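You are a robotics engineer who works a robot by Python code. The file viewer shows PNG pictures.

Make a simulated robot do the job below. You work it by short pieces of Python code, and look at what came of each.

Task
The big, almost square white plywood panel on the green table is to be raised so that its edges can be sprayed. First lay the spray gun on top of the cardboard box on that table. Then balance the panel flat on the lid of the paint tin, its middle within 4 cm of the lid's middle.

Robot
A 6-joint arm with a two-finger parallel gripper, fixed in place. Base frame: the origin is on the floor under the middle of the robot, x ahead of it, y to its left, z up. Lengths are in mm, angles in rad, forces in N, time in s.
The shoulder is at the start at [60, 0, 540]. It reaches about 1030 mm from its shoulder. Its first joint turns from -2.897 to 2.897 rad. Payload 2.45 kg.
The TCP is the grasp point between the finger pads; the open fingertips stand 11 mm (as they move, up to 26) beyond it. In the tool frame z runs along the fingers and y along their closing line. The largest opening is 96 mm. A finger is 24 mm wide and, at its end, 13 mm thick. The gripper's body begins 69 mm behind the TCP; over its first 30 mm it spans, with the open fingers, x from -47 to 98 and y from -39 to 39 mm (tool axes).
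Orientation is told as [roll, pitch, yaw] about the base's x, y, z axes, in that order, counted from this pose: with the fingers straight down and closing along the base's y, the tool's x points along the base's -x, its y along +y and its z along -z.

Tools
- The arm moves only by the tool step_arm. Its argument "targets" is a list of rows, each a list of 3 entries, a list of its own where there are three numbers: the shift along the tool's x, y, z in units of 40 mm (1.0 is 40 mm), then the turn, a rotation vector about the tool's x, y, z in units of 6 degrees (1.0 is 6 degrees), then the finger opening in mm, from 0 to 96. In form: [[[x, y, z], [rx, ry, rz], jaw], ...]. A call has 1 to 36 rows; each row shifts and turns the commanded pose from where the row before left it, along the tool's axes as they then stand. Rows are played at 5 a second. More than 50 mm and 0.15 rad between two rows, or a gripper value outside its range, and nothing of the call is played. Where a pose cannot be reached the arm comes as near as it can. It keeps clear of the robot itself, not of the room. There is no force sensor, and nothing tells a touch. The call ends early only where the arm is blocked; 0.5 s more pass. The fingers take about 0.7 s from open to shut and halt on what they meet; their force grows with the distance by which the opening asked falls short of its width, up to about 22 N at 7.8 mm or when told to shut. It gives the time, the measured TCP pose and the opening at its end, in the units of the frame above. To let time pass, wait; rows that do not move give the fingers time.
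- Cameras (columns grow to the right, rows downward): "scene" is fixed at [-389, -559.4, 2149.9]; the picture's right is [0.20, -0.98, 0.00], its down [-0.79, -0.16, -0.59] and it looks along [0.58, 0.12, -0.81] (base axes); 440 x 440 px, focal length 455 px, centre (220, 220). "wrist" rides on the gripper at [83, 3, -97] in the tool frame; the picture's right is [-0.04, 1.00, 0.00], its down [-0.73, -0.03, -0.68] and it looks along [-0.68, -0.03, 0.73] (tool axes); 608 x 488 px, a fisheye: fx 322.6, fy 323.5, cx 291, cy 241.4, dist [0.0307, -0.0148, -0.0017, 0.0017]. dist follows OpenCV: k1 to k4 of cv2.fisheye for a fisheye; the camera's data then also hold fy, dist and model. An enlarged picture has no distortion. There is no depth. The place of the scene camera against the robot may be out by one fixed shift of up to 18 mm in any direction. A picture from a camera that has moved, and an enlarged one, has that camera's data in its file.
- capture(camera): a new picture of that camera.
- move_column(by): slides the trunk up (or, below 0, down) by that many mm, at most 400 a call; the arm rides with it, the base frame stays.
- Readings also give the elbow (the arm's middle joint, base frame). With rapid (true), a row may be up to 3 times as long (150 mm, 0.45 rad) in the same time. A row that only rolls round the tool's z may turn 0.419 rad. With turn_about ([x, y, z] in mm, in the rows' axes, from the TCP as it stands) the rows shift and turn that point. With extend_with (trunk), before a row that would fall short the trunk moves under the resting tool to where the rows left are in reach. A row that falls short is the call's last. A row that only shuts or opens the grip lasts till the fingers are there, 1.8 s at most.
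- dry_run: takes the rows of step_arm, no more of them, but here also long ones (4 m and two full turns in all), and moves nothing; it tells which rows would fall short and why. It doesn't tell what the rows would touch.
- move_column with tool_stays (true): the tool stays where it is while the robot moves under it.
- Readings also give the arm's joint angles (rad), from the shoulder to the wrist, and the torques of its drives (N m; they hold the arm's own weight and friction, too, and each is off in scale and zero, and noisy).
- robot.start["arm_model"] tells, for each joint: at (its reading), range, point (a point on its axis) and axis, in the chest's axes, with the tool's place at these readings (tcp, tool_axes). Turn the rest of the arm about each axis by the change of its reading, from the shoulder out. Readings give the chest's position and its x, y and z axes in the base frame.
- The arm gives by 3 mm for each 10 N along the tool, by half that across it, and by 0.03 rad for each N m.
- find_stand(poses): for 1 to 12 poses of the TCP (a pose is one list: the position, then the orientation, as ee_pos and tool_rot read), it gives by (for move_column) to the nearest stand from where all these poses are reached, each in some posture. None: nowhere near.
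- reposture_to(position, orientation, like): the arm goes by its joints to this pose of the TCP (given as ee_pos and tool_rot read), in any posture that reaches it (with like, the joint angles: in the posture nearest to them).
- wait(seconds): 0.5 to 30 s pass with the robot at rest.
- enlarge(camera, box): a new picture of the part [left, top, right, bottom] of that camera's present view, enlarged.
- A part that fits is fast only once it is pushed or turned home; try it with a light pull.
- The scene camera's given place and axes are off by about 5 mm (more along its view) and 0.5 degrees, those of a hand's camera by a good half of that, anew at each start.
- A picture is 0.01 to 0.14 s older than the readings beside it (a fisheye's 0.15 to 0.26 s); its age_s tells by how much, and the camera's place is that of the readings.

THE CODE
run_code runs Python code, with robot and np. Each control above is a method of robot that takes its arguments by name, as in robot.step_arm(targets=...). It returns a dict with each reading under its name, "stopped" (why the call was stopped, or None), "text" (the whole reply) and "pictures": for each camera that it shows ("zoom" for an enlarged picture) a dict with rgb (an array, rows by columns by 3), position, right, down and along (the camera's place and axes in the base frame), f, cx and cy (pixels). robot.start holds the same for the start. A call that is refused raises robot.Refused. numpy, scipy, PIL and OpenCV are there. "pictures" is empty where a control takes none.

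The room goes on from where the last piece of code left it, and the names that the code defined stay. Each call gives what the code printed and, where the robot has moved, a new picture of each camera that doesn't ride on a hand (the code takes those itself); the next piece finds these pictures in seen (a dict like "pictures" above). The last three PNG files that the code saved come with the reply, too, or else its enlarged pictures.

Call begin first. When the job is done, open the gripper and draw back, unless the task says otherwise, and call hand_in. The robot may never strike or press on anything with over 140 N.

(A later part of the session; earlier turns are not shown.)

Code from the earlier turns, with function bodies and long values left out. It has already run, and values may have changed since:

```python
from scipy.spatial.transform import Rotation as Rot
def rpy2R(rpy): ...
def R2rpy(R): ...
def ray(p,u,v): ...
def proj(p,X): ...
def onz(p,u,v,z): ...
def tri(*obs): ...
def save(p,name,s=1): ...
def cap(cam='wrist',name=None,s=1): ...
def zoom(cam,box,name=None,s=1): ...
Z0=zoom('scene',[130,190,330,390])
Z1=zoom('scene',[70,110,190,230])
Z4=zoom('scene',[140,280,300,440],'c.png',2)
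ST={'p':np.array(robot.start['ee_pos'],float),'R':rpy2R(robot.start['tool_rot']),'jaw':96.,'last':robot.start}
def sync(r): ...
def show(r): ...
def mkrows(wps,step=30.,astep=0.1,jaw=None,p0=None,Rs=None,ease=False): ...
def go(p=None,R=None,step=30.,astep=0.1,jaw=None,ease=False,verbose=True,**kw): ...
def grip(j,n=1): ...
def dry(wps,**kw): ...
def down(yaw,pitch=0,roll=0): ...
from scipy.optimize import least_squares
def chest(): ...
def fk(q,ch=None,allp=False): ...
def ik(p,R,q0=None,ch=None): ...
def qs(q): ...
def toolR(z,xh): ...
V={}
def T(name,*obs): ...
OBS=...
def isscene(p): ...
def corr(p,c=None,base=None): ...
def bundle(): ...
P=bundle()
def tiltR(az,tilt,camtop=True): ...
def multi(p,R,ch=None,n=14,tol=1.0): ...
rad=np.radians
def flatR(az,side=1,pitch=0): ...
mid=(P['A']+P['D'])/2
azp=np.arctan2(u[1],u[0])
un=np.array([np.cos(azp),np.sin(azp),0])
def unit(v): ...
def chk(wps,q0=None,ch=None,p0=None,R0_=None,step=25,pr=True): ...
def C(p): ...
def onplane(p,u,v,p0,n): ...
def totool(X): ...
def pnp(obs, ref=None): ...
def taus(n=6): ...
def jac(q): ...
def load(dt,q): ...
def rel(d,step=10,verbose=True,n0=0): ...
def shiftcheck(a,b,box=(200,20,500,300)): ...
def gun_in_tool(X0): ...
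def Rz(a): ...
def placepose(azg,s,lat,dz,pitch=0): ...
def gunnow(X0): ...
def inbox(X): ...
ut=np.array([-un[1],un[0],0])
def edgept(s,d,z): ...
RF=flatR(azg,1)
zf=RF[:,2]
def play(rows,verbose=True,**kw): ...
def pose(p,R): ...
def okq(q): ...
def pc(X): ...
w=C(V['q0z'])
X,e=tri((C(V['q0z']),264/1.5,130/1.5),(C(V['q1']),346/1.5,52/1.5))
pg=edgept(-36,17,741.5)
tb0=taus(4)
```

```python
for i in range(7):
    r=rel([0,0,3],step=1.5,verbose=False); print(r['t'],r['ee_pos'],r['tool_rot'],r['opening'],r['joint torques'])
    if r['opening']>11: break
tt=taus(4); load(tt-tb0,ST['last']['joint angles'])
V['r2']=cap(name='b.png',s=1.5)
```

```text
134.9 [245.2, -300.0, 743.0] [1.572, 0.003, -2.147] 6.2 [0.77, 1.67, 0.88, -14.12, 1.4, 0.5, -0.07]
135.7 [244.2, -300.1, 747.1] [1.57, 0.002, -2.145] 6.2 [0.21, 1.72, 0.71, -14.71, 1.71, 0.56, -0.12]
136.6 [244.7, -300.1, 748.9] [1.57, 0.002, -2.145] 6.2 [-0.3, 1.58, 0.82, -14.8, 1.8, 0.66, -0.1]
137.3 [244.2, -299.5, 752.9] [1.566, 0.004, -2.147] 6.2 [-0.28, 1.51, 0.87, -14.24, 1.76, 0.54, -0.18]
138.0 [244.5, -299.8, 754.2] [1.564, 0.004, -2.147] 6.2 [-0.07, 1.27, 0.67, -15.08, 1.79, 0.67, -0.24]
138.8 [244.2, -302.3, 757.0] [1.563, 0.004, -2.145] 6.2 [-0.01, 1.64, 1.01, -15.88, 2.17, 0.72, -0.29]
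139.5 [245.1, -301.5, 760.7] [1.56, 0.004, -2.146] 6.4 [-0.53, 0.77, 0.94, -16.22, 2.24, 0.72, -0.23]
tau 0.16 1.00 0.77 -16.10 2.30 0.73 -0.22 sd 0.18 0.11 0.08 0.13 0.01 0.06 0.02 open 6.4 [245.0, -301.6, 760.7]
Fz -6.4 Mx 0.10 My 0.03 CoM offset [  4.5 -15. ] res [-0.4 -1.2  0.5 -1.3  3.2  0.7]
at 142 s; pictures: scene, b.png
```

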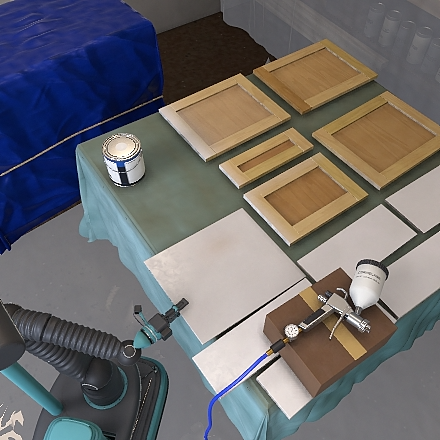

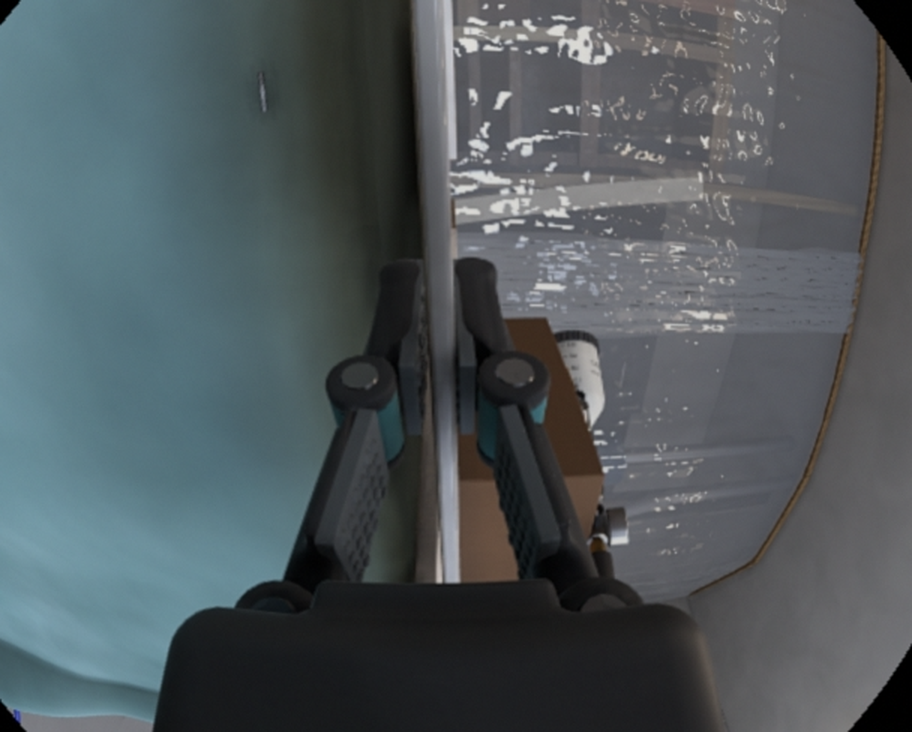

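```python
for i in range(6):
    r=rel([0,0,4],step=1.5,verbose=False); print(r['t'],r['ee_pos'],r['tool_rot'],r['opening'],r['joint torques'])
    if r['opening']>9: break
tt=taus(4); load(tt-tb0,ST['last']['joint angles'])
V['r3']=cap(name='b.png',s=1.5)
V['r3s']=zoom('scene',[130,190,330,390],'c.png',2)
```

```text
142.6 [245.9, -301.6, 763.4] [1.553, -0.001, -2.144] 6.4 [0.72, 1.25, 0.66, -16.41, 2.5, 0.77, -0.1]
143.5 [244.5, -300.3, 769.0] [1.553, -0.003, -2.144] 6.6 [-0.19, 0.46, 0.92, -16.59, 2.57, 0.71, -0.22]
144.6 [244.5, -300.0, 771.5] [1.561, -0.001, -2.147] 7.7 [-0.01, 1.18, 0.94, -16.59, 2.53, 0.71, -0.15]
145.7 [244.2, -300.0, 774.7] [1.569, 0.002, -2.149] 8.1 [0.15, 1.29, 0.71, -17.03, 2.61, 0.81, -0.16]
146.5 [244.8, -300.0, 779.7] [1.569, 0.004, -2.147] 8.5 [-0.67, 0.57, 0.79, -16.86, 2.68, 0.66, -0.23]
147.4 [244.3, -301.2, 783.3] [1.569, 0.002, -2.147] 8.8 [-0.29, 0.68, 1.1, -16.94, 2.62, 0.61, -0.13]
tau 0.08 0.76 0.89 -16.80 2.60 0.63 -0.18 sd 0.14 0.11 0.02 0.30 0.04 0.03 0.02 open 8.8 [244.3, -301.1, 783.3]
Fz -7.8 Mx 0.04 My 0.05 CoM offset [ 6.3 -5.1] res [-0.2 -1.4  0.7 -1.6  5.   0.9]
at 149 s; pictures: scene, b.png, c.png
```

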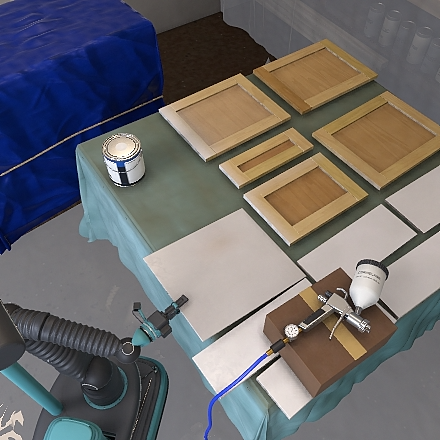

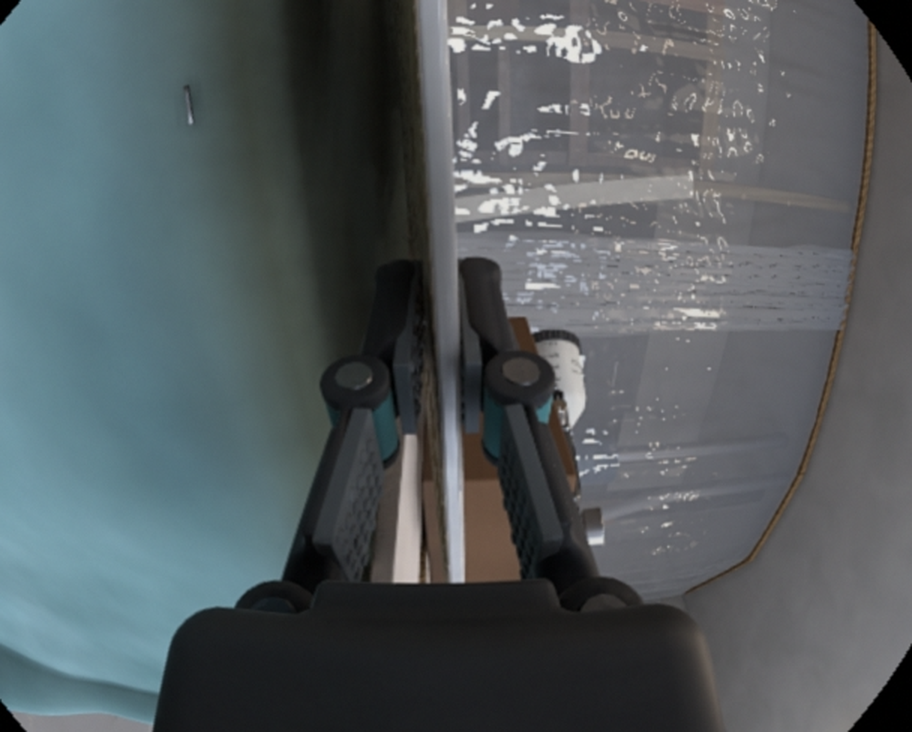

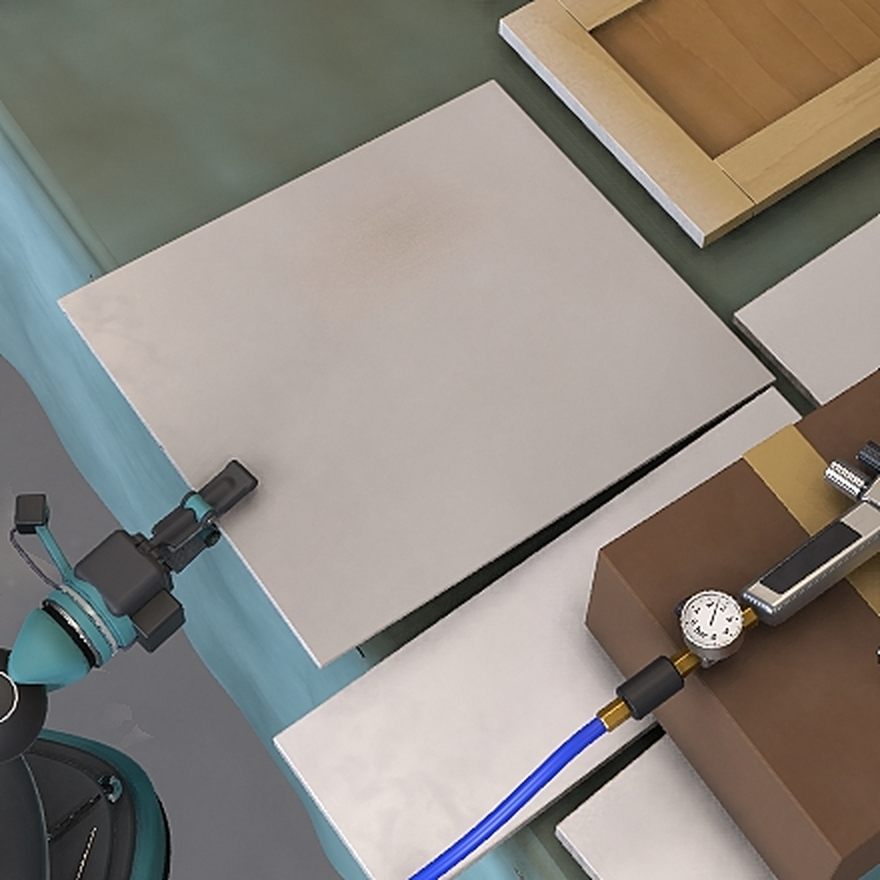

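```python
rel([0,0,-33],step=3)
taus(2)
V['r4']=cap(); V['r4z']=zoom('wrist',[190,220,400,430],'a.png',1.5)
V['r4s']=zoom('scene',[120,275,200,355],'b.png',2)
```

```text
t 151.9 pos [245.3, -299.2, 752.6] rot [1.577, 0.001, -2.143] open 6.5 stopped None
   q [1.578, -0.585, 0.0, 2.482, 1.778, 1.042, -0.384] tau [0.16, 0.69, 1.18, -16.03, 1.93, 0.68, -0.24] elbow [61.4, 194.2, 835.2] trunk [0.0, 150.0]
tau -0.37 0.88 0.94 -15.66 2.04 0.72 -0.29 sd 0.01 0.07 0.04 0.17 0.01 0.03 0.01 open 6.1 [245.3, -299.3, 752.5]
at 153 s; pictures: scene, a.png, b.png
```

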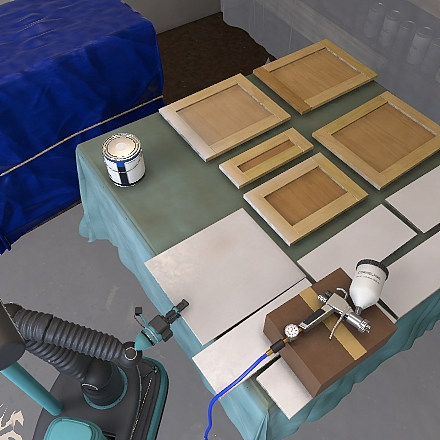

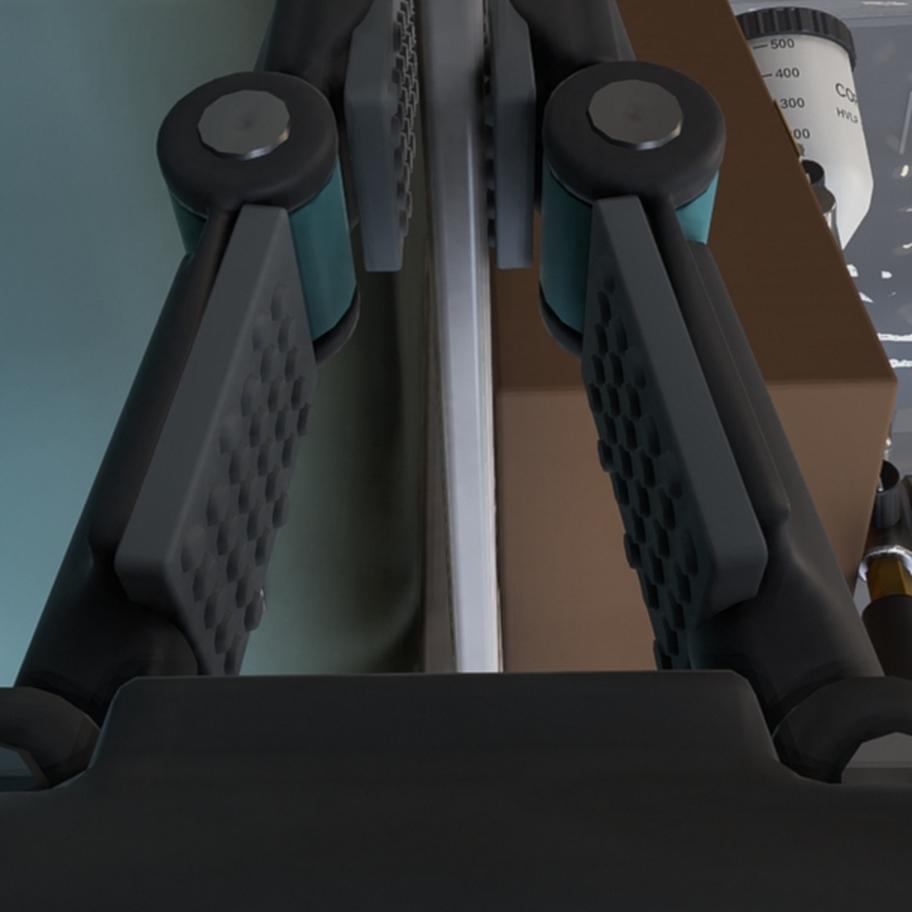

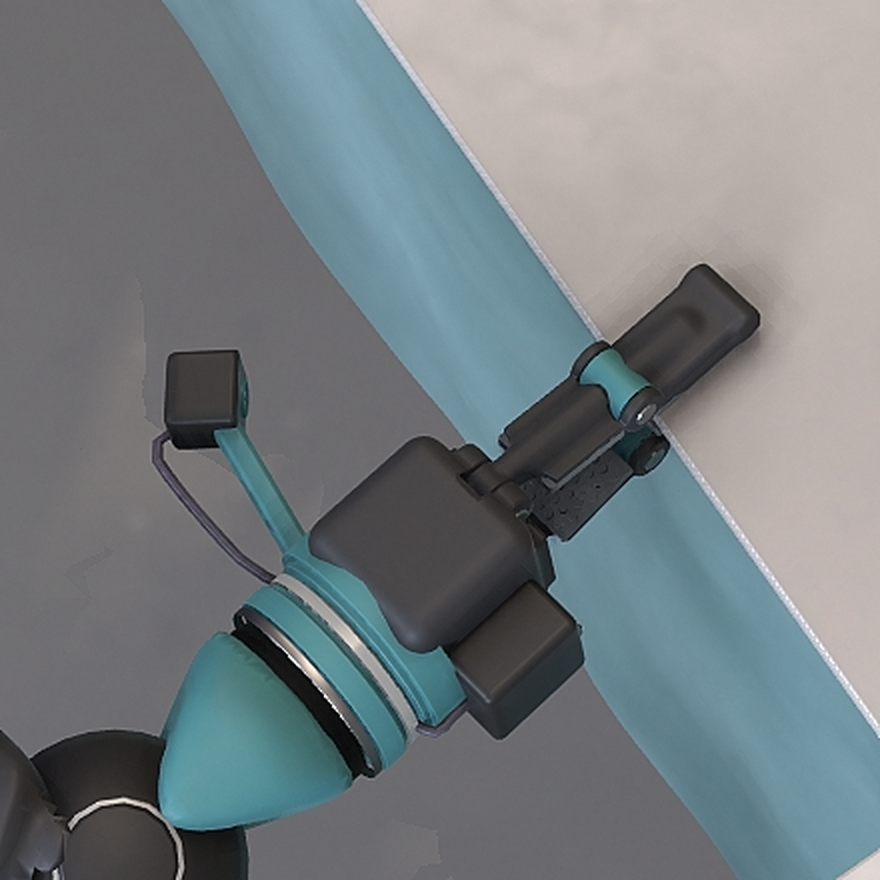

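```python
w=C(V['r4z'])
def onx(uv,x): return totool(onplane(w,uv[0]/1.5,uv[1]/1.5,ST['p']+ST['R'][:,0]*x,ST['R'][:,0]))
for n,uv,x in [('padrear+',(497,88),12),('padrear-',(497,266),-12),('Lpadrear+',(392,92),12),('Lpadrear-',(400,268),-12),('prox a',(594,199),12),('prox b',(718,560),12),('Lprox a',(287,208),12),('Lprox b',(167,580),12),('knuckle',(635,112),15),('Lknuckle',(245,122),15),('palm',(440,672),12),('palm',(440,672),20)]:
    print(n,onx(uv,x))
zs=C(V['r4s'])
for n,uv,dz in [('tip',(735,290),12),('body c1',(425,437),35),('body c2',(535,540),35),('box1',(540,583),15),('box2',(582,628),15),('edge',(560,290),3),('edge',(720,510),3)]:
    print(n,totool(onz(zs,uv[0]/2,uv[1]/2,ST['p'][2]+dz)))
for d,s in [(-45,0),(-45,8),(-50,8),(-60,8)]:
    chk([(ST['p']+un*d+ut*s,RF)])
```

```text
padrear+ [ 12.    4.4 -21.3]
padrear- [-12.    4.3 -21.3]
Lpadrear+ [ 12.   -4.6 -21.4]
Lpadrear- [-12.   -5.3 -21.3]
prox a [ 12.   11.4 -34.1]
prox b [ 12.  16. -63.]
Lprox a [ 12.  -12.4 -34.2]
Lprox b [ 12.  -16.9 -63.6]
knuckle [ 15.   15.1 -27.7]
Lknuckle [ 15.  -16.  -27.6]
palm [ 12.   -0.5 -69.2]
palm [ 20.   -0.2 -72.3]
tip [-1.9 11.9 25. ]
body c1 [ 19.9  35.4 -77.9]
body c2 [-27.4  35.4 -77.1]
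box1 [-30.6  15.4 -80.6]
box2 [-49.7  15.4 -81.4]
edge [40.4  3.1 -9.8]
edge [-47.5   3.1 -25.1]
[ 212.6 -268.4  752.5] [1.79 -0.67 0.00 2.51 1.67 1.23 -0.28] err 0.0 maxdq 0.22
[ 218.1 -262.6  752.5] [1.77 -0.70 0.00 2.52 1.67 1.20 -0.27] err 0.0 maxdq 0.19
[ 214.4 -259.2  752.5] [1.80 -0.71 0.00 2.53 1.66 1.23 -0.27] err 0.0 maxdq 0.12
[ 207.2 -252.3  752.5] [1.86 -0.72 0.00 2.53 1.64 1.29 -0.25] err 0.0 maxdq 0.16
at 153 s; pictures: none, as the robot has not moved
```

```python
tgt=ST['p']-un*51+ut*4+[0,0,-3]
dry([(tgt,RF)],step=5)
go(tgt,RF,step=5,ease=True)
go([ST['p'][0],ST['p'][1],744.5],RF,step=2); taus(2)
grip(14,3); grip(24,2); tb1=taus(3)
V['s0']=cap(name='a.png',s=1.5)
V['s0s']=zoom('scene',[120,190,320,390],'c.png',2)
```

```text
11 every row is in reach
t 156.5 pos [211.1, -262.6, 748.6] rot [1.566, 0.001, -2.149] open 6.1 stopped None
   q [1.812, -0.693, 0.0, 2.529, 1.66, 1.246, -0.279] tau [0.27, 4.51, 0.77, -14.43, 1.85, 0.56, -0.35] elbow [114.5, 226.3, 808.3] trunk [0.0, 150.0]
t 157.5 pos [210.5, -261.5, 745.5] rot [1.573, -0.003, -2.146] open 6.1 stopped None
   q [1.819, -0.689, 0.0, 2.541, 1.663, 1.255, -0.297] tau [0.36, 4.01, 1.0, -14.0, 1.82, 0.53, -0.22] elbow [115.4, 228.8, 810.4] trunk [0.0, 150.0]
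tau -0.15 3.73 0.71 -14.33 1.77 0.48 -0.22 sd 0.00 0.04 0.27 0.16 0.01 0.02 0.01 open 6.1 [210.5, -261.5, 745.6]
t 159.7 pos [210.5, -261.4, 745.5] rot [1.571, -0.003, -2.146] open 14.0 stopped None
   q [1.819, -0.689, 0.0, 2.541, 1.663, 1.255, -0.297] tau [-0.08, 4.66, 0.92, -11.9, 1.23, 0.31, -0.09] elbow [115.4, 228.8, 810.4] trunk [0.0, 150.0]
t 160.7 pos [210.5, -261.3, 745.4] rot [1.571, -0.003, -2.146] open 24.2 stopped None
   q [1.819, -0.691, 0.0, 2.541, 1.663, 1.255, -0.297] tau [-0.21, 4.61, 0.74, -12.73, 1.18, 0.32, -0.11] elbow [115.4, 228.8, 810.4] trunk [0.0, 150.0]
tau -0.02 4.69 0.77 -12.55 1.21 0.30 -0.11 sd 0.19 0.11 0.12 0.25 0.04 0.02 0.02 open 24.2 [210.5, -261.3, 745.4]
at 162 s; pictures: scene, a.png, c.png
```

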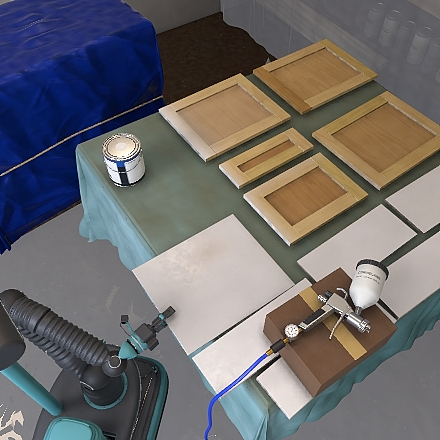

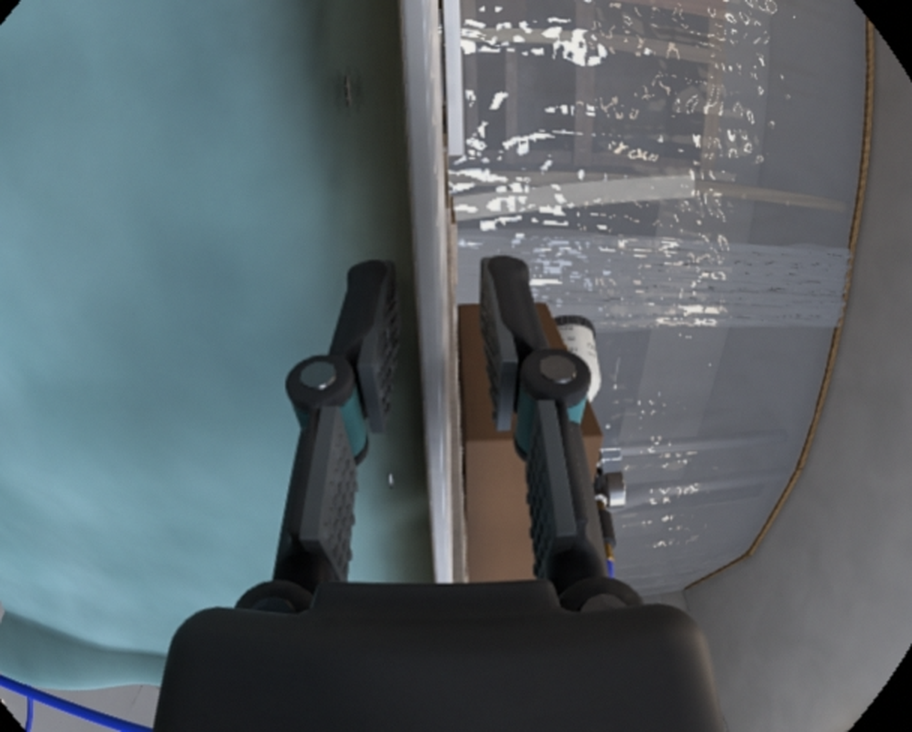

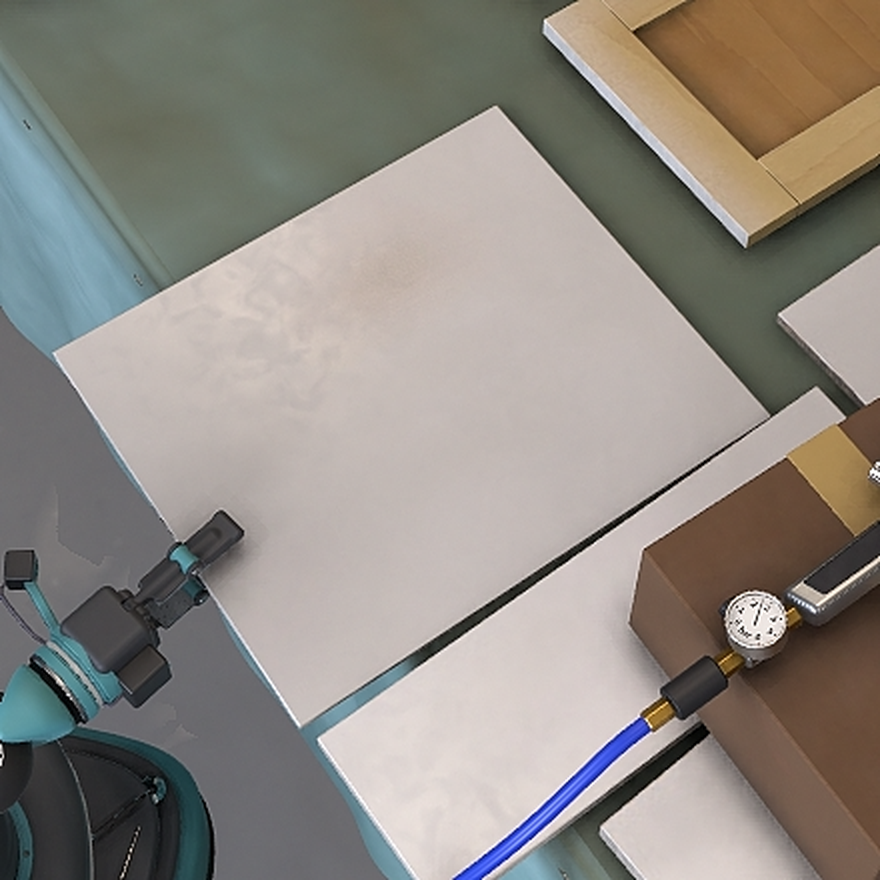

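```python
zs=C(V['s0s']); zt_=746
K={n:onz(zs,u/2,v/2,zt_) for n,(u,v) in dict(A=(52,352),B=(496,105),C=(771,415),D=(301,725)).items()}
z0=C(Z0); K0={n:onz(z0,u,v,zt_) for n,(u,v) in dict(A=(31.5,163),B=(246,40),C=(388,191),D=(161,344)).items()}
for n in K: print(n,pc(K[n]),pc(K0[n]),pc(P[n]))
mid2=(K['A']+K['D'])/2; cen2=sum(K.values())/4
e2=unit((K['A']-K['D'])*[1,1,0]); n2=np.array([e2[1],-e2[0],0]); print('az',np.degrees(np.arctan2(n2[1],n2[0])))
print('TCP depth now',(ST['p']-mid2)@n2,'s',(ST['p']-mid2)@e2,'cen in tool',totool(cen2))
```

```text
A [192.1 -47.8 746. ] [187.6   0.7 746. ] [187.2  -0.5 746.9]
B [186.2 393.7 746. ] [188.1 439.3 746. ] [187.9 441.3 747.1]
C [-188.5  389.   746. ] [-188.7  440.5  746. ] [-187.9  439.4  747.9]
D [-183.4  -51.   746. ] [-187.7    2.4  746. ] [-187.2    0.5  748.3]
az -43.84593538359703
TCP depth now 14.906227021649023 s -36.19213265893408 cen in tool [ -4.1   0.5 208.5]
at 162 s; pictures: none, as the robot has not moved
```

```python
pg2=ST['p']+zf*46-RF[:,0]*3.5; pg2[2]=743.6
go(pg2,RF,step=4,ease=True); tb2=taus(4)
V['s1']=cap(name='a.png',s=1.5)
V['s1s']=zoom('scene',[120,275,200,355],'b.png',2)
V['s1t']=zoom('scene',[120,190,320,390],'c.png',2)
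print(pc(ST['p']))
```

```text
t 166.1 pos [246.1, -289.7, 743.8] rot [1.573, -0.003, -2.146] open 24.2 stopped None
   q [1.567, -0.616, 0.0, 2.513, 1.777, 1.025, -0.386] tau [0.17, 3.06, 0.57, -12.32, 1.04, 0.42, -0.06] elbow [58.2, 210.9, 828.8] trunk [0.0, 150.0]
tau -0.04 2.94 0.65 -12.63 1.04 0.38 -0.13 sd 0.19 0.11 0.15 0.09 0.01 0.04 0.02 open 24.2 [246.0, -289.7, 743.8]
[-28.2  10.5 743.8]
at 168 s; pictures: scene, a.png, b.png, c.png
```

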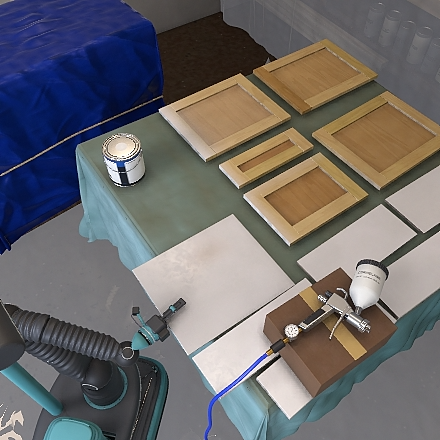

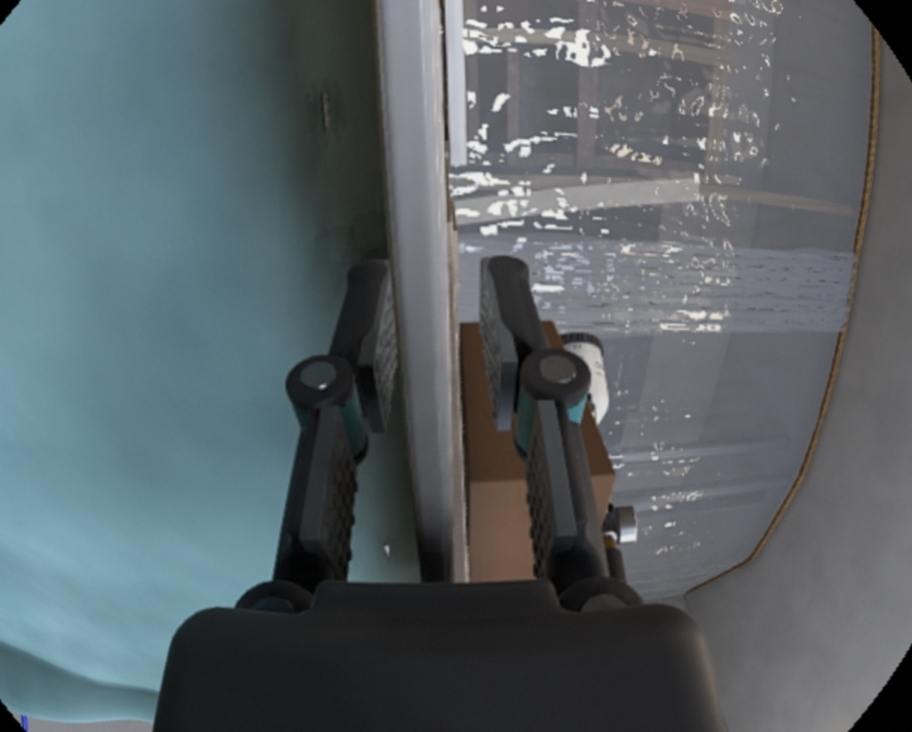

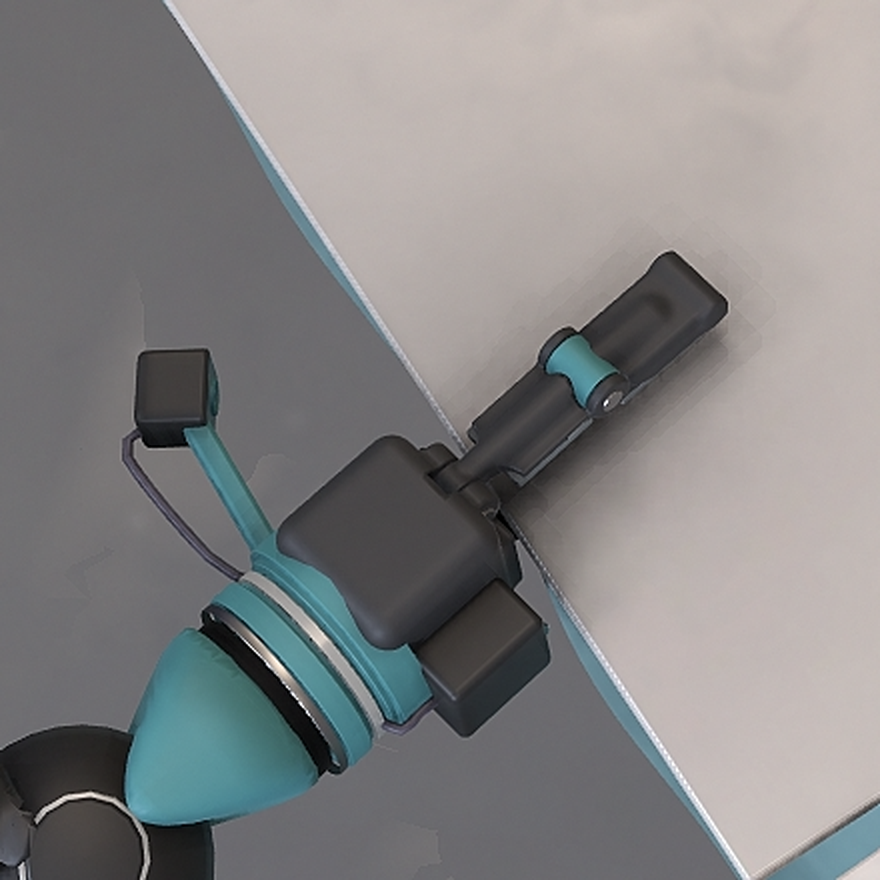

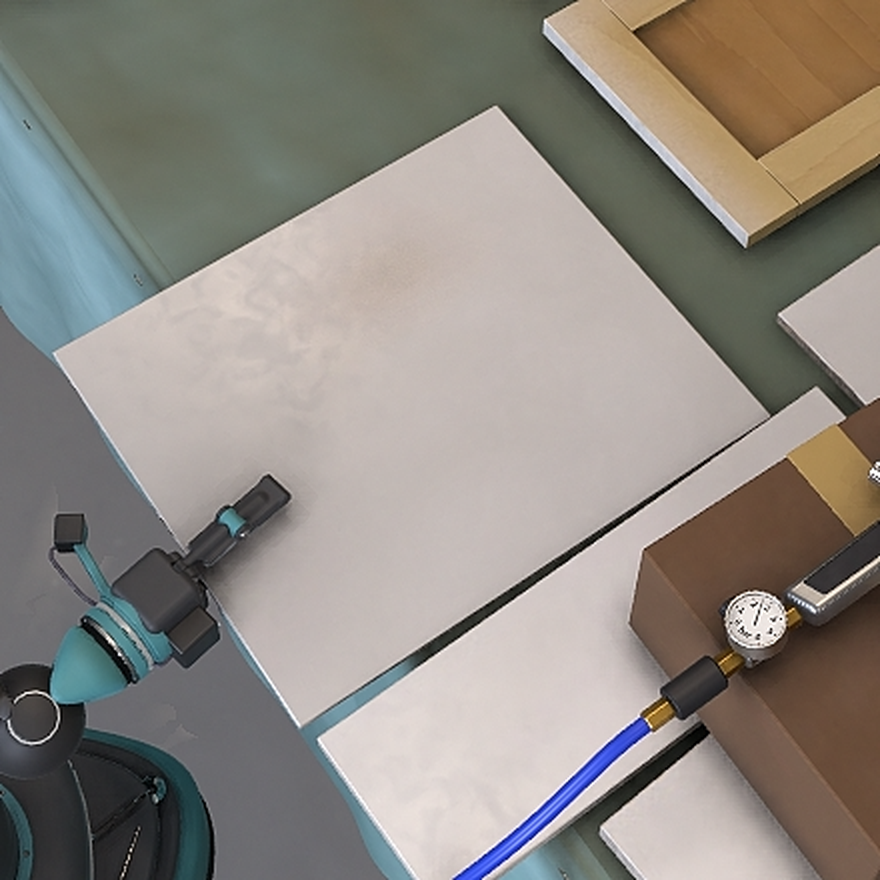

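```python
rel(zf*3.5,step=1.2); tb2=taus(3)
grip(10,2); grip(0,3); taus(3)
TCPgrip=(ST['p'].copy(),ST['R'].copy())
V['s2s']=zoom('scene',[120,190,320,390])
for i in range(9):
    r=rel([0,0,4],step=1.5,verbose=False); print(r['t'],r['ee_pos'],r['tool_rot'],r['opening'],r['joint torques'])
    if r['opening']>9: break
tt=taus(4)
V['s3']=cap(name='b.png',s=1.5)
V['s3s']=zoom('scene',[120,190,320,390],'c.png',2)
```

```text
t 168.9 pos [249.1, -292.9, 742.1] rot [1.571, -0.003, -2.148] open 24.2 stopped None
   q [1.552, -0.611, 0.0, 2.51, 1.785, 1.009, -0.393] tau [-0.99, 2.8, 0.82, -12.9, 1.09, 0.42, -0.17] elbow [54.5, 206.2, 827.9] trunk [0.0, 150.0]
tau -0.10 3.00 0.68 -12.92 1.03 0.45 -0.12 sd 0.57 0.16 0.06 0.26 0.02 0.05 0.02 open 24.2 [249.1, -292.8, 742.2]
t 171.4 pos [248.8, -290.6, 743.0] rot [1.571, -0.003, -2.148] open 10.2 stopped None
   q [1.548, -0.611, 0.0, 2.512, 1.787, 1.007, -0.393] tau [0.19, 3.01, 1.11, -12.67, 0.97, 0.59, -0.17] elbow [55.4, 206.3, 829.9] trunk [0.0, 150.0]
t 172.6 pos [248.7, -291.1, 742.8] rot [1.569, -0.003, -2.149] open 5.9 stopped None
   q [1.548, -0.611, 0.0, 2.51, 1.787, 1.005, -0.393] tau [-0.13, 3.12, 0.75, -13.2, 1.19, 0.38, -0.14] elbow [55.4, 206.3, 829.9] trunk [0.0, 150.0]
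tau -0.09 3.02 0.73 -13.30 1.24 0.39 -0.14 sd 0.18 0.11 0.09 0.12 0.02 0.01 0.02 open 5.9 [248.7, -291.1, 742.8]
175.1 [248.7, -291.0, 745.3] [1.567, 0.0, -2.148] 5.9 [-0.32, 1.96, 0.91, -15.24, 1.73, 0.67, -0.26]
176.0 [250.4, -292.7, 750.3] [1.567, 0.002, -2.148] 5.9 [-0.5, 1.65, 1.01, -15.95, 1.67, 0.64, -0.22]
176.8 [249.2, -292.5, 754.4] [1.564, 0.004, -2.15] 5.9 [-0.27, 1.05, 1.07, -15.32, 1.81, 0.65, -0.26]
177.8 [249.7, -292.9, 758.8] [1.556, 0.003, -2.15] 5.9 [0.12, 1.8, 0.92, -17.01, 2.34, 0.71, -0.24]
178.7 [249.3, -292.6, 761.0] [1.551, -0.001, -2.148] 5.9 [0.39, 0.62, 0.66, -17.22, 2.41, 0.78, -0.12]
179.6 [249.3, -292.5, 766.4] [1.546, -0.002, -2.149] 6.5 [0.66, 0.95, 0.86, -16.64, 2.76, 0.76, -0.15]
180.8 [249.7, -293.3, 769.9] [1.564, 0.002, -2.151] 6.5 [0.23, 1.33, 0.51, -17.16, 2.65, 0.82, -0.1]
181.7 [249.2, -293.1, 772.2] [1.563, 0.006, -2.152] 6.5 [-0.35, 0.88, 1.05, -16.87, 2.8, 0.73, -0.16]
182.5 [250.0, -294.5, 777.7] [1.564, 0.002, -2.151] 6.5 [0.77, 1.32, 0.8, -17.32, 2.62, 0.79, -0.08]
tau -0.05 1.01 0.68 -17.11 2.70 0.72 -0.12 sd 0.19 0.13 0.19 0.07 0.03 0.02 0.04 open 6.5 [249.9, -294.6, 777.7]
at 185 s; pictures: scene, b.png, c.png
```

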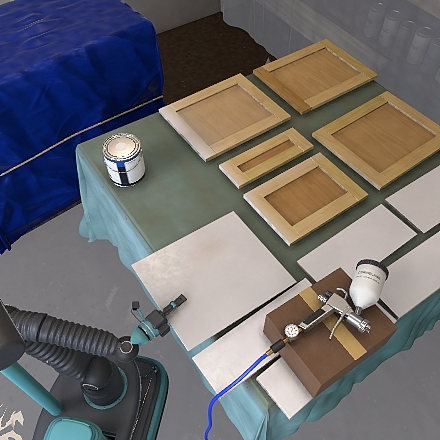

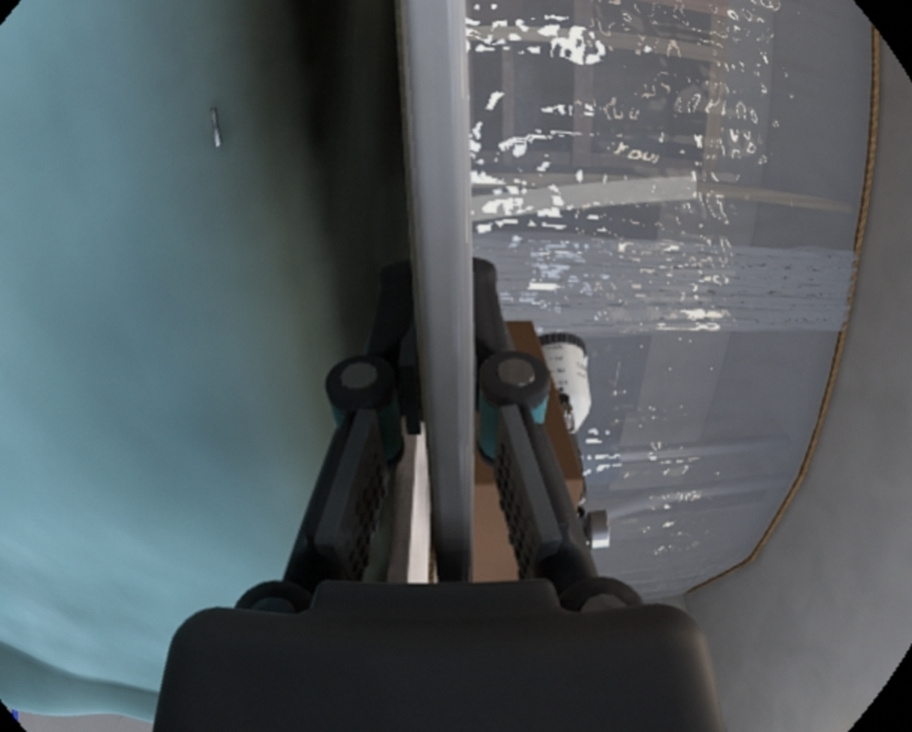

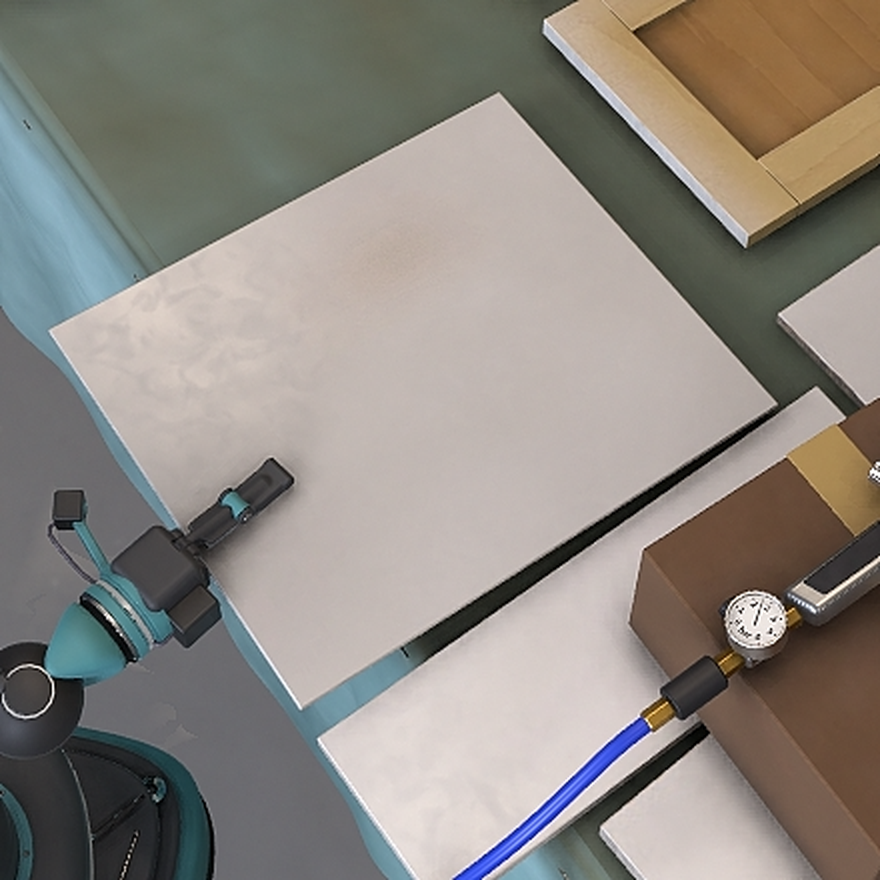

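```python
LW=(220.0,187.6)
def corners(c,R): return {n:c+R@np.array([a*LW[0],b*LW[1],0]) for n,(a,b) in dict(A=(-1,1),B=(1,1),C=(1,-1),D=(-1,-1)).items()}
def fitpanel(obs,c0,az0,grip_z=None,pr=True):
    def mk(x): return x[:3],Rot.from_euler('xyz',x[3:]).as_matrix()
    def f(x):
        c,R=mk(x); Kk=corners(c,R)
        res=[(proj(p,Kk[n])-(np.array([u+.5,v+.5])/s-0.5))*s for p,n,u,v,s in obs]
        if grip_z is not None: res.append([((grip_z-c)@R[:,2])*3])
        return np.concatenate(res)
    s=least_squares(f,np.r_[c0,0,0,az0],x_scale=[1,1,1,.01,.01,.01])
    if pr: print('centre',s.x[:3],'roll,pitch(+down),yaw deg',np.degrees(s.x[3:]),'rms %.1f'%np.sqrt(np.mean(s.fun**2)))
    return mk(s.x)
zs=C(V['s1t']); c_,R_=fitpanel([(zs,'A',52,352,2),(zs,'B',496,105,2),(zs,'C',771,415,2),(zs,'D',301,725,2)],cen2,azp,np.array([250,-292,746.]))
zs=C(V['s3s']); cP,RP=fitpanel([(zs,'A',49,330,2),(zs,'B',499,93,2),(zs,'C',778,405,2),(zs,'D',301,708,2)],cen2,azp,ST['p']+[0,0,3])
cT=totool(cP); RPT=ST['R'].T@RP; print('centre in tool',cT)
def wp(wx,wy,z,az,pit=2.5):
    R=flatR(rad(az),1,rad(pit)); return (np.array([wx,wy,0])+R[:,2]*221.6*[1,1,0]+[0,0,z],R)
Rfin=flatR(rad(25),1,rad(2.5)); tin=np.array([797,71.4,902.])
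pfin=tin+[0,0,6]-Rfin@cT; print('pfin',pfin)
pathC=[wp(62,-176,900,-33),wp(90,-290,960,-12),wp(230,-275,970,3),(pfin+[0,0,62],Rfin),(pfin,Rfin),(pfin-Rfin[:,2]*[1,1,0]*115,Rfin)]
chk(pathC)
for p_,R_ in pathC[:3]:
    Kk=corners(p_+R_@cT,R_@RPT); print([pc(Kk[n]) for n in 'CD'])
dry(pathC,step=32,astep=0.12)
```

```text
centre [ 383.5 -377.7  746.2] roll,pitch(+down),yaw deg [  0.  -0. -44.] rms 0.5
centre [ 382.4 -380.6  774.8] roll,pitch(+down),yaw deg [ -0.1   2.2 -44.1] rms 0.2
centre in tool [  0.7  -1.9 158. ]
pfin [654.2   4.1 903. ]
[ 247.7 -296.6  900. ] [1.56 -0.61 0.00 2.13 1.59 0.99 0.03] err 0.0 maxdq 0.08
[ 306.6 -336.   960. ] [1.47 -0.30 0.00 1.78 1.59 1.26 0.08] err 0.0 maxdq 0.13
[ 451.1 -263.4  970. ] [1.02 -0.23 0.00 1.69 1.56 1.07 0.10] err 0.0 maxdq 0.08
[654.2   4.1 965. ] [0.23 -0.04 0.00 1.52 1.53 0.66 0.08] err 0.0 maxdq 0.07
[654.2   4.1 903. ] [0.23 -0.05 0.00 1.70 1.74 0.67 -0.18] err 0.0 maxdq 0.13
[550.  -44.5 903. ] [0.45 -0.25 0.00 1.89 1.68 0.89 -0.12] err 0.0 maxdq 0.07
[array([-192.5,  390. ,  906.7]), array([-188.8,  -49.9,  901.4])]
[array([-36.3, 492.6, 966.7]), array([-190.4,   80.5,  961.4])]
[array([221.5, 538.1, 976.7]), array([-34.1, 180. , 971.4])]
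31 every row is in reach
at 185 s; pictures: scene
```

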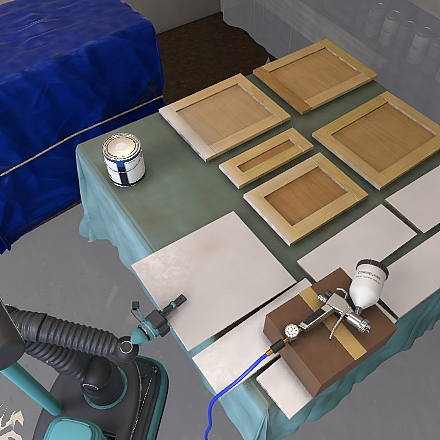

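```python
go(*pathC[0],step=5.5,astep=0.01,ease=True); taus(4)
V['u0']=cap(name='b.png',s=1.5)
V['u0s']=zoom('scene',[120,170,330,380],'c.png',2)
```

```text
t 191.6 pos [246.7, -295.2, 898.6] rot [1.619, 0.002, -2.145] open 6.6 stopped None
   q [1.562, -0.616, 0.0, 2.136, 1.595, 0.986, 0.03] tau [0.1, 1.06, 0.69, -16.84, 2.82, 0.0, -0.18] elbow [58.2, 207.8, 829.0] trunk [0.0, 150.0]
tau 0.06 1.08 0.92 -16.95 2.82 -0.07 -0.10 sd 0.20 0.18 0.16 0.12 0.03 0.01 0.02 open 6.6 [246.7, -295.2, 898.5]
at 194 s; pictures: scene, b.png, c.png
```

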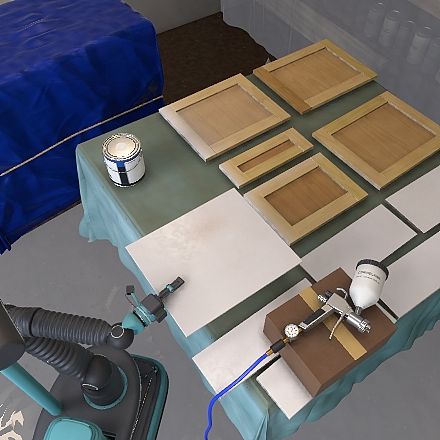

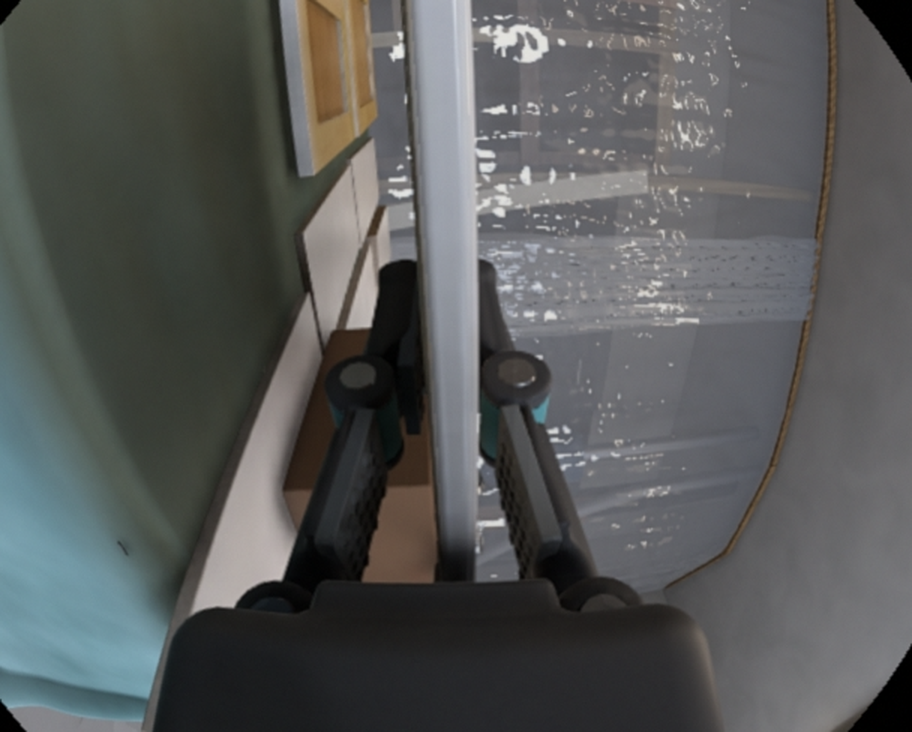

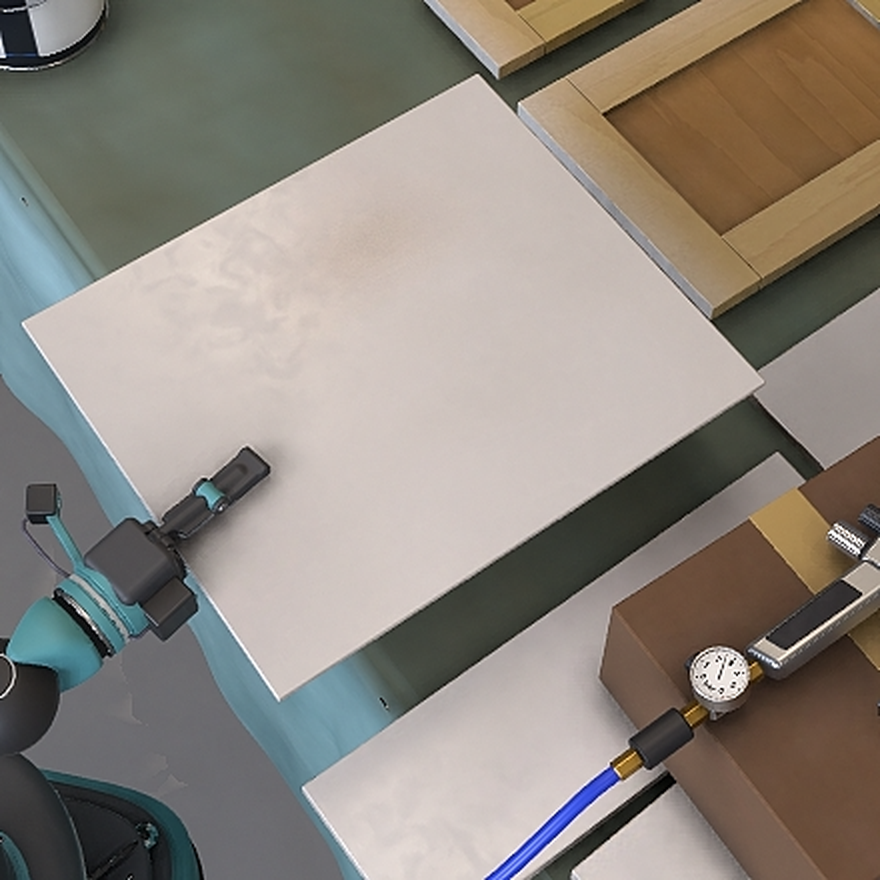

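```python
def slow(p,R,n=35):
    p=np.array(p,float); d=np.linalg.norm(p-ST['p']); a=np.linalg.norm(Rot.from_matrix(ST['R'].T@R).as_rotvec())
    return go(p,R,step=max(d*1.57/n,0.3),astep=max(a*1.57/n,1e-3),ease=True)
r=slow(*pathC[1])
assert r['opening']<8
r=slow(*pathC[2])
V['u1']=cap(name='b.png',s=1.5)
V['u1s']=zoom('scene',[100,100,320,320],'c.png',2)
```

```text
t 200.8 pos [307.0, -335.8, 960.1] rot [1.613, 0.0, -1.78] open 7.1 stopped None
   q [1.466, -0.307, 0.0, 1.784, 1.585, 1.255, 0.086] tau [-0.67, -5.06, 1.0, -16.06, 3.12, -0.16, -0.11] elbow [50.5, 87.6, 874.8] trunk [0.0, 150.0]
t 208.5 pos [451.0, -262.0, 972.8] rot [1.615, -0.002, -1.522] open 7.1 stopped None
   q [1.016, -0.23, 0.0, 1.691, 1.562, 1.063, 0.098] tau [0.14, -7.61, 0.72, -16.39, 2.99, -0.24, -0.14] elbow [32.5, 49.0, 881.9] trunk [0.0, 150.0]
at 209 s; pictures: scene, b.png, c.png
```

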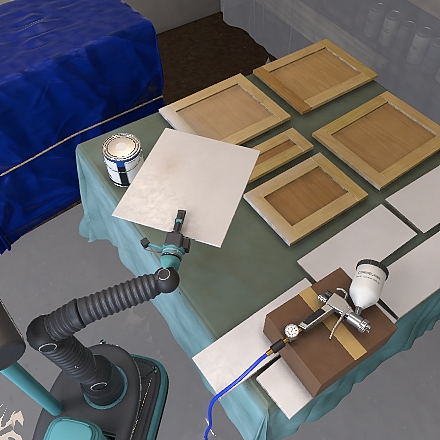

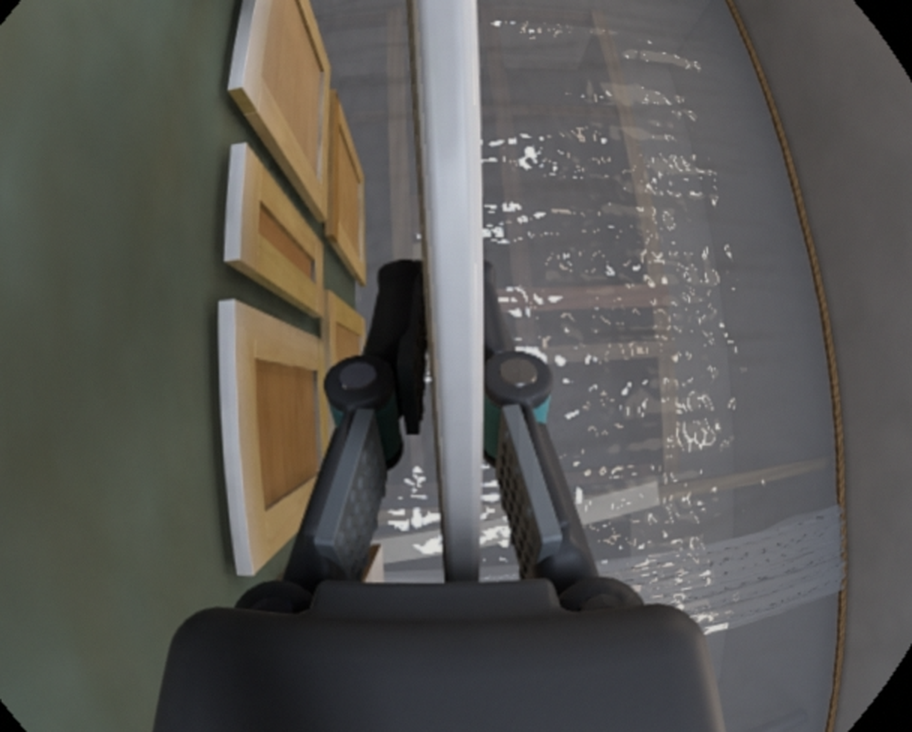

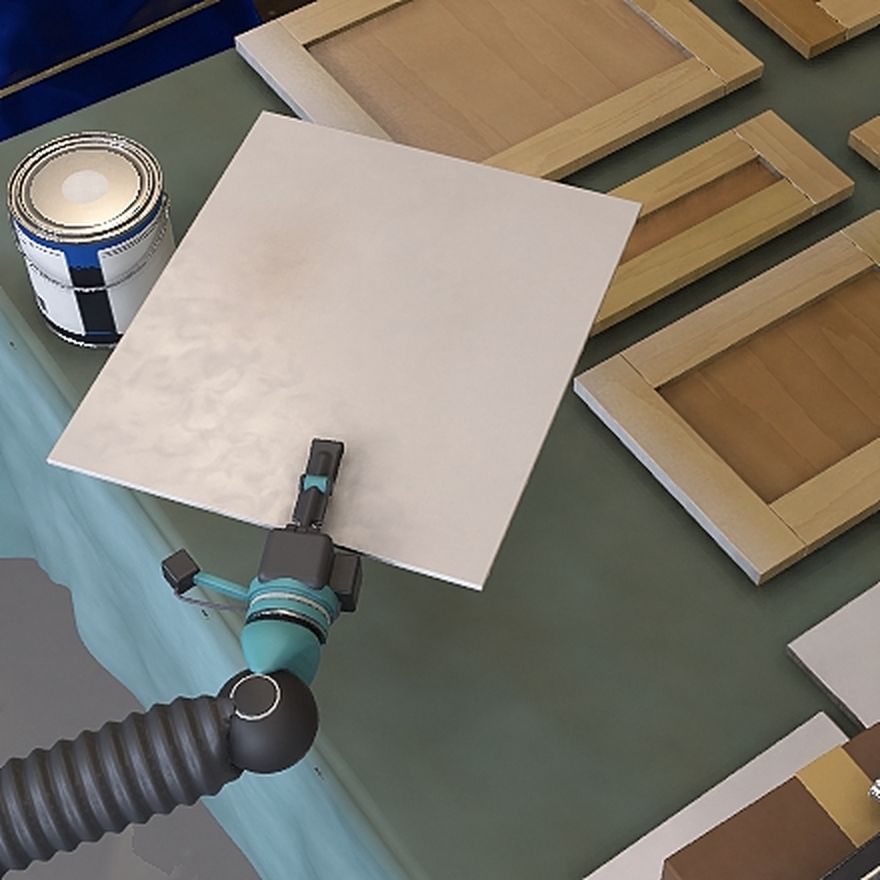

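```python
zs=C(V['u1s']); cP,RP=fitpanel([(zs,'A',47,460,2),(zs,'B',263,111,2),(zs,'C',642,203,2),(zs,'D',483,587,2)],ST['p']+ST['R']@cT,rad(-8),ST['p']+[0,0,3])
cT=totool(cP); RPT=ST['R'].T@RP; print('centre in tool',cT)
# rim circle fit from silhouettes
rimobs=[('stin',184,315,2),('stin',613,275,2),('stin',425,145,2),('stin',300,168,2),('stin',560,190,2),('stin',215,235,2),
        ('t1',332,465,1.5),('t1',523,470,1.5),('t1',428,517,1.5),('t1',370,507,1.5),('t1',490,506,1.5),('t2',377,487,1.5),('t2',551,484,1.5),('t2',465,525,1.5),('t2',410,516,1.5),('t2',520,514,1.5)]
def f(x): return [np.linalg.norm(onz(C(V[k]),u/s,v/s,x[2])[:2]-x[:2])-x[3] for k,u,v,s in rimobs]
s=least_squares(f,[797,71,900,79]); print('rim',s.x,np.array(s.fun))
taus(4)
```

```text
centre [ 611.  -254.6  975.4] roll,pitch(+down),yaw deg [-0.1  0.1 -8. ] rms 0.3
centre in tool [ -0.4  -4.4 160.1]
rim [796.2  72.3 900.   75.3] [-1.6  1.9 -0.8  0.2 -1.7 -1.9  1.2 -0.4  7.4  5.2  4.1  1.8  0.4 -4.4 -7.1 -4.2]
tau -0.20 -7.84 0.85 -16.42 2.92 -0.27 -0.11 sd 0.08 0.18 0.14 0.11 0.03 0.01 0.01 open 7.1 [450.9, -262.0, 972.8]
at 211 s; pictures: scene
```

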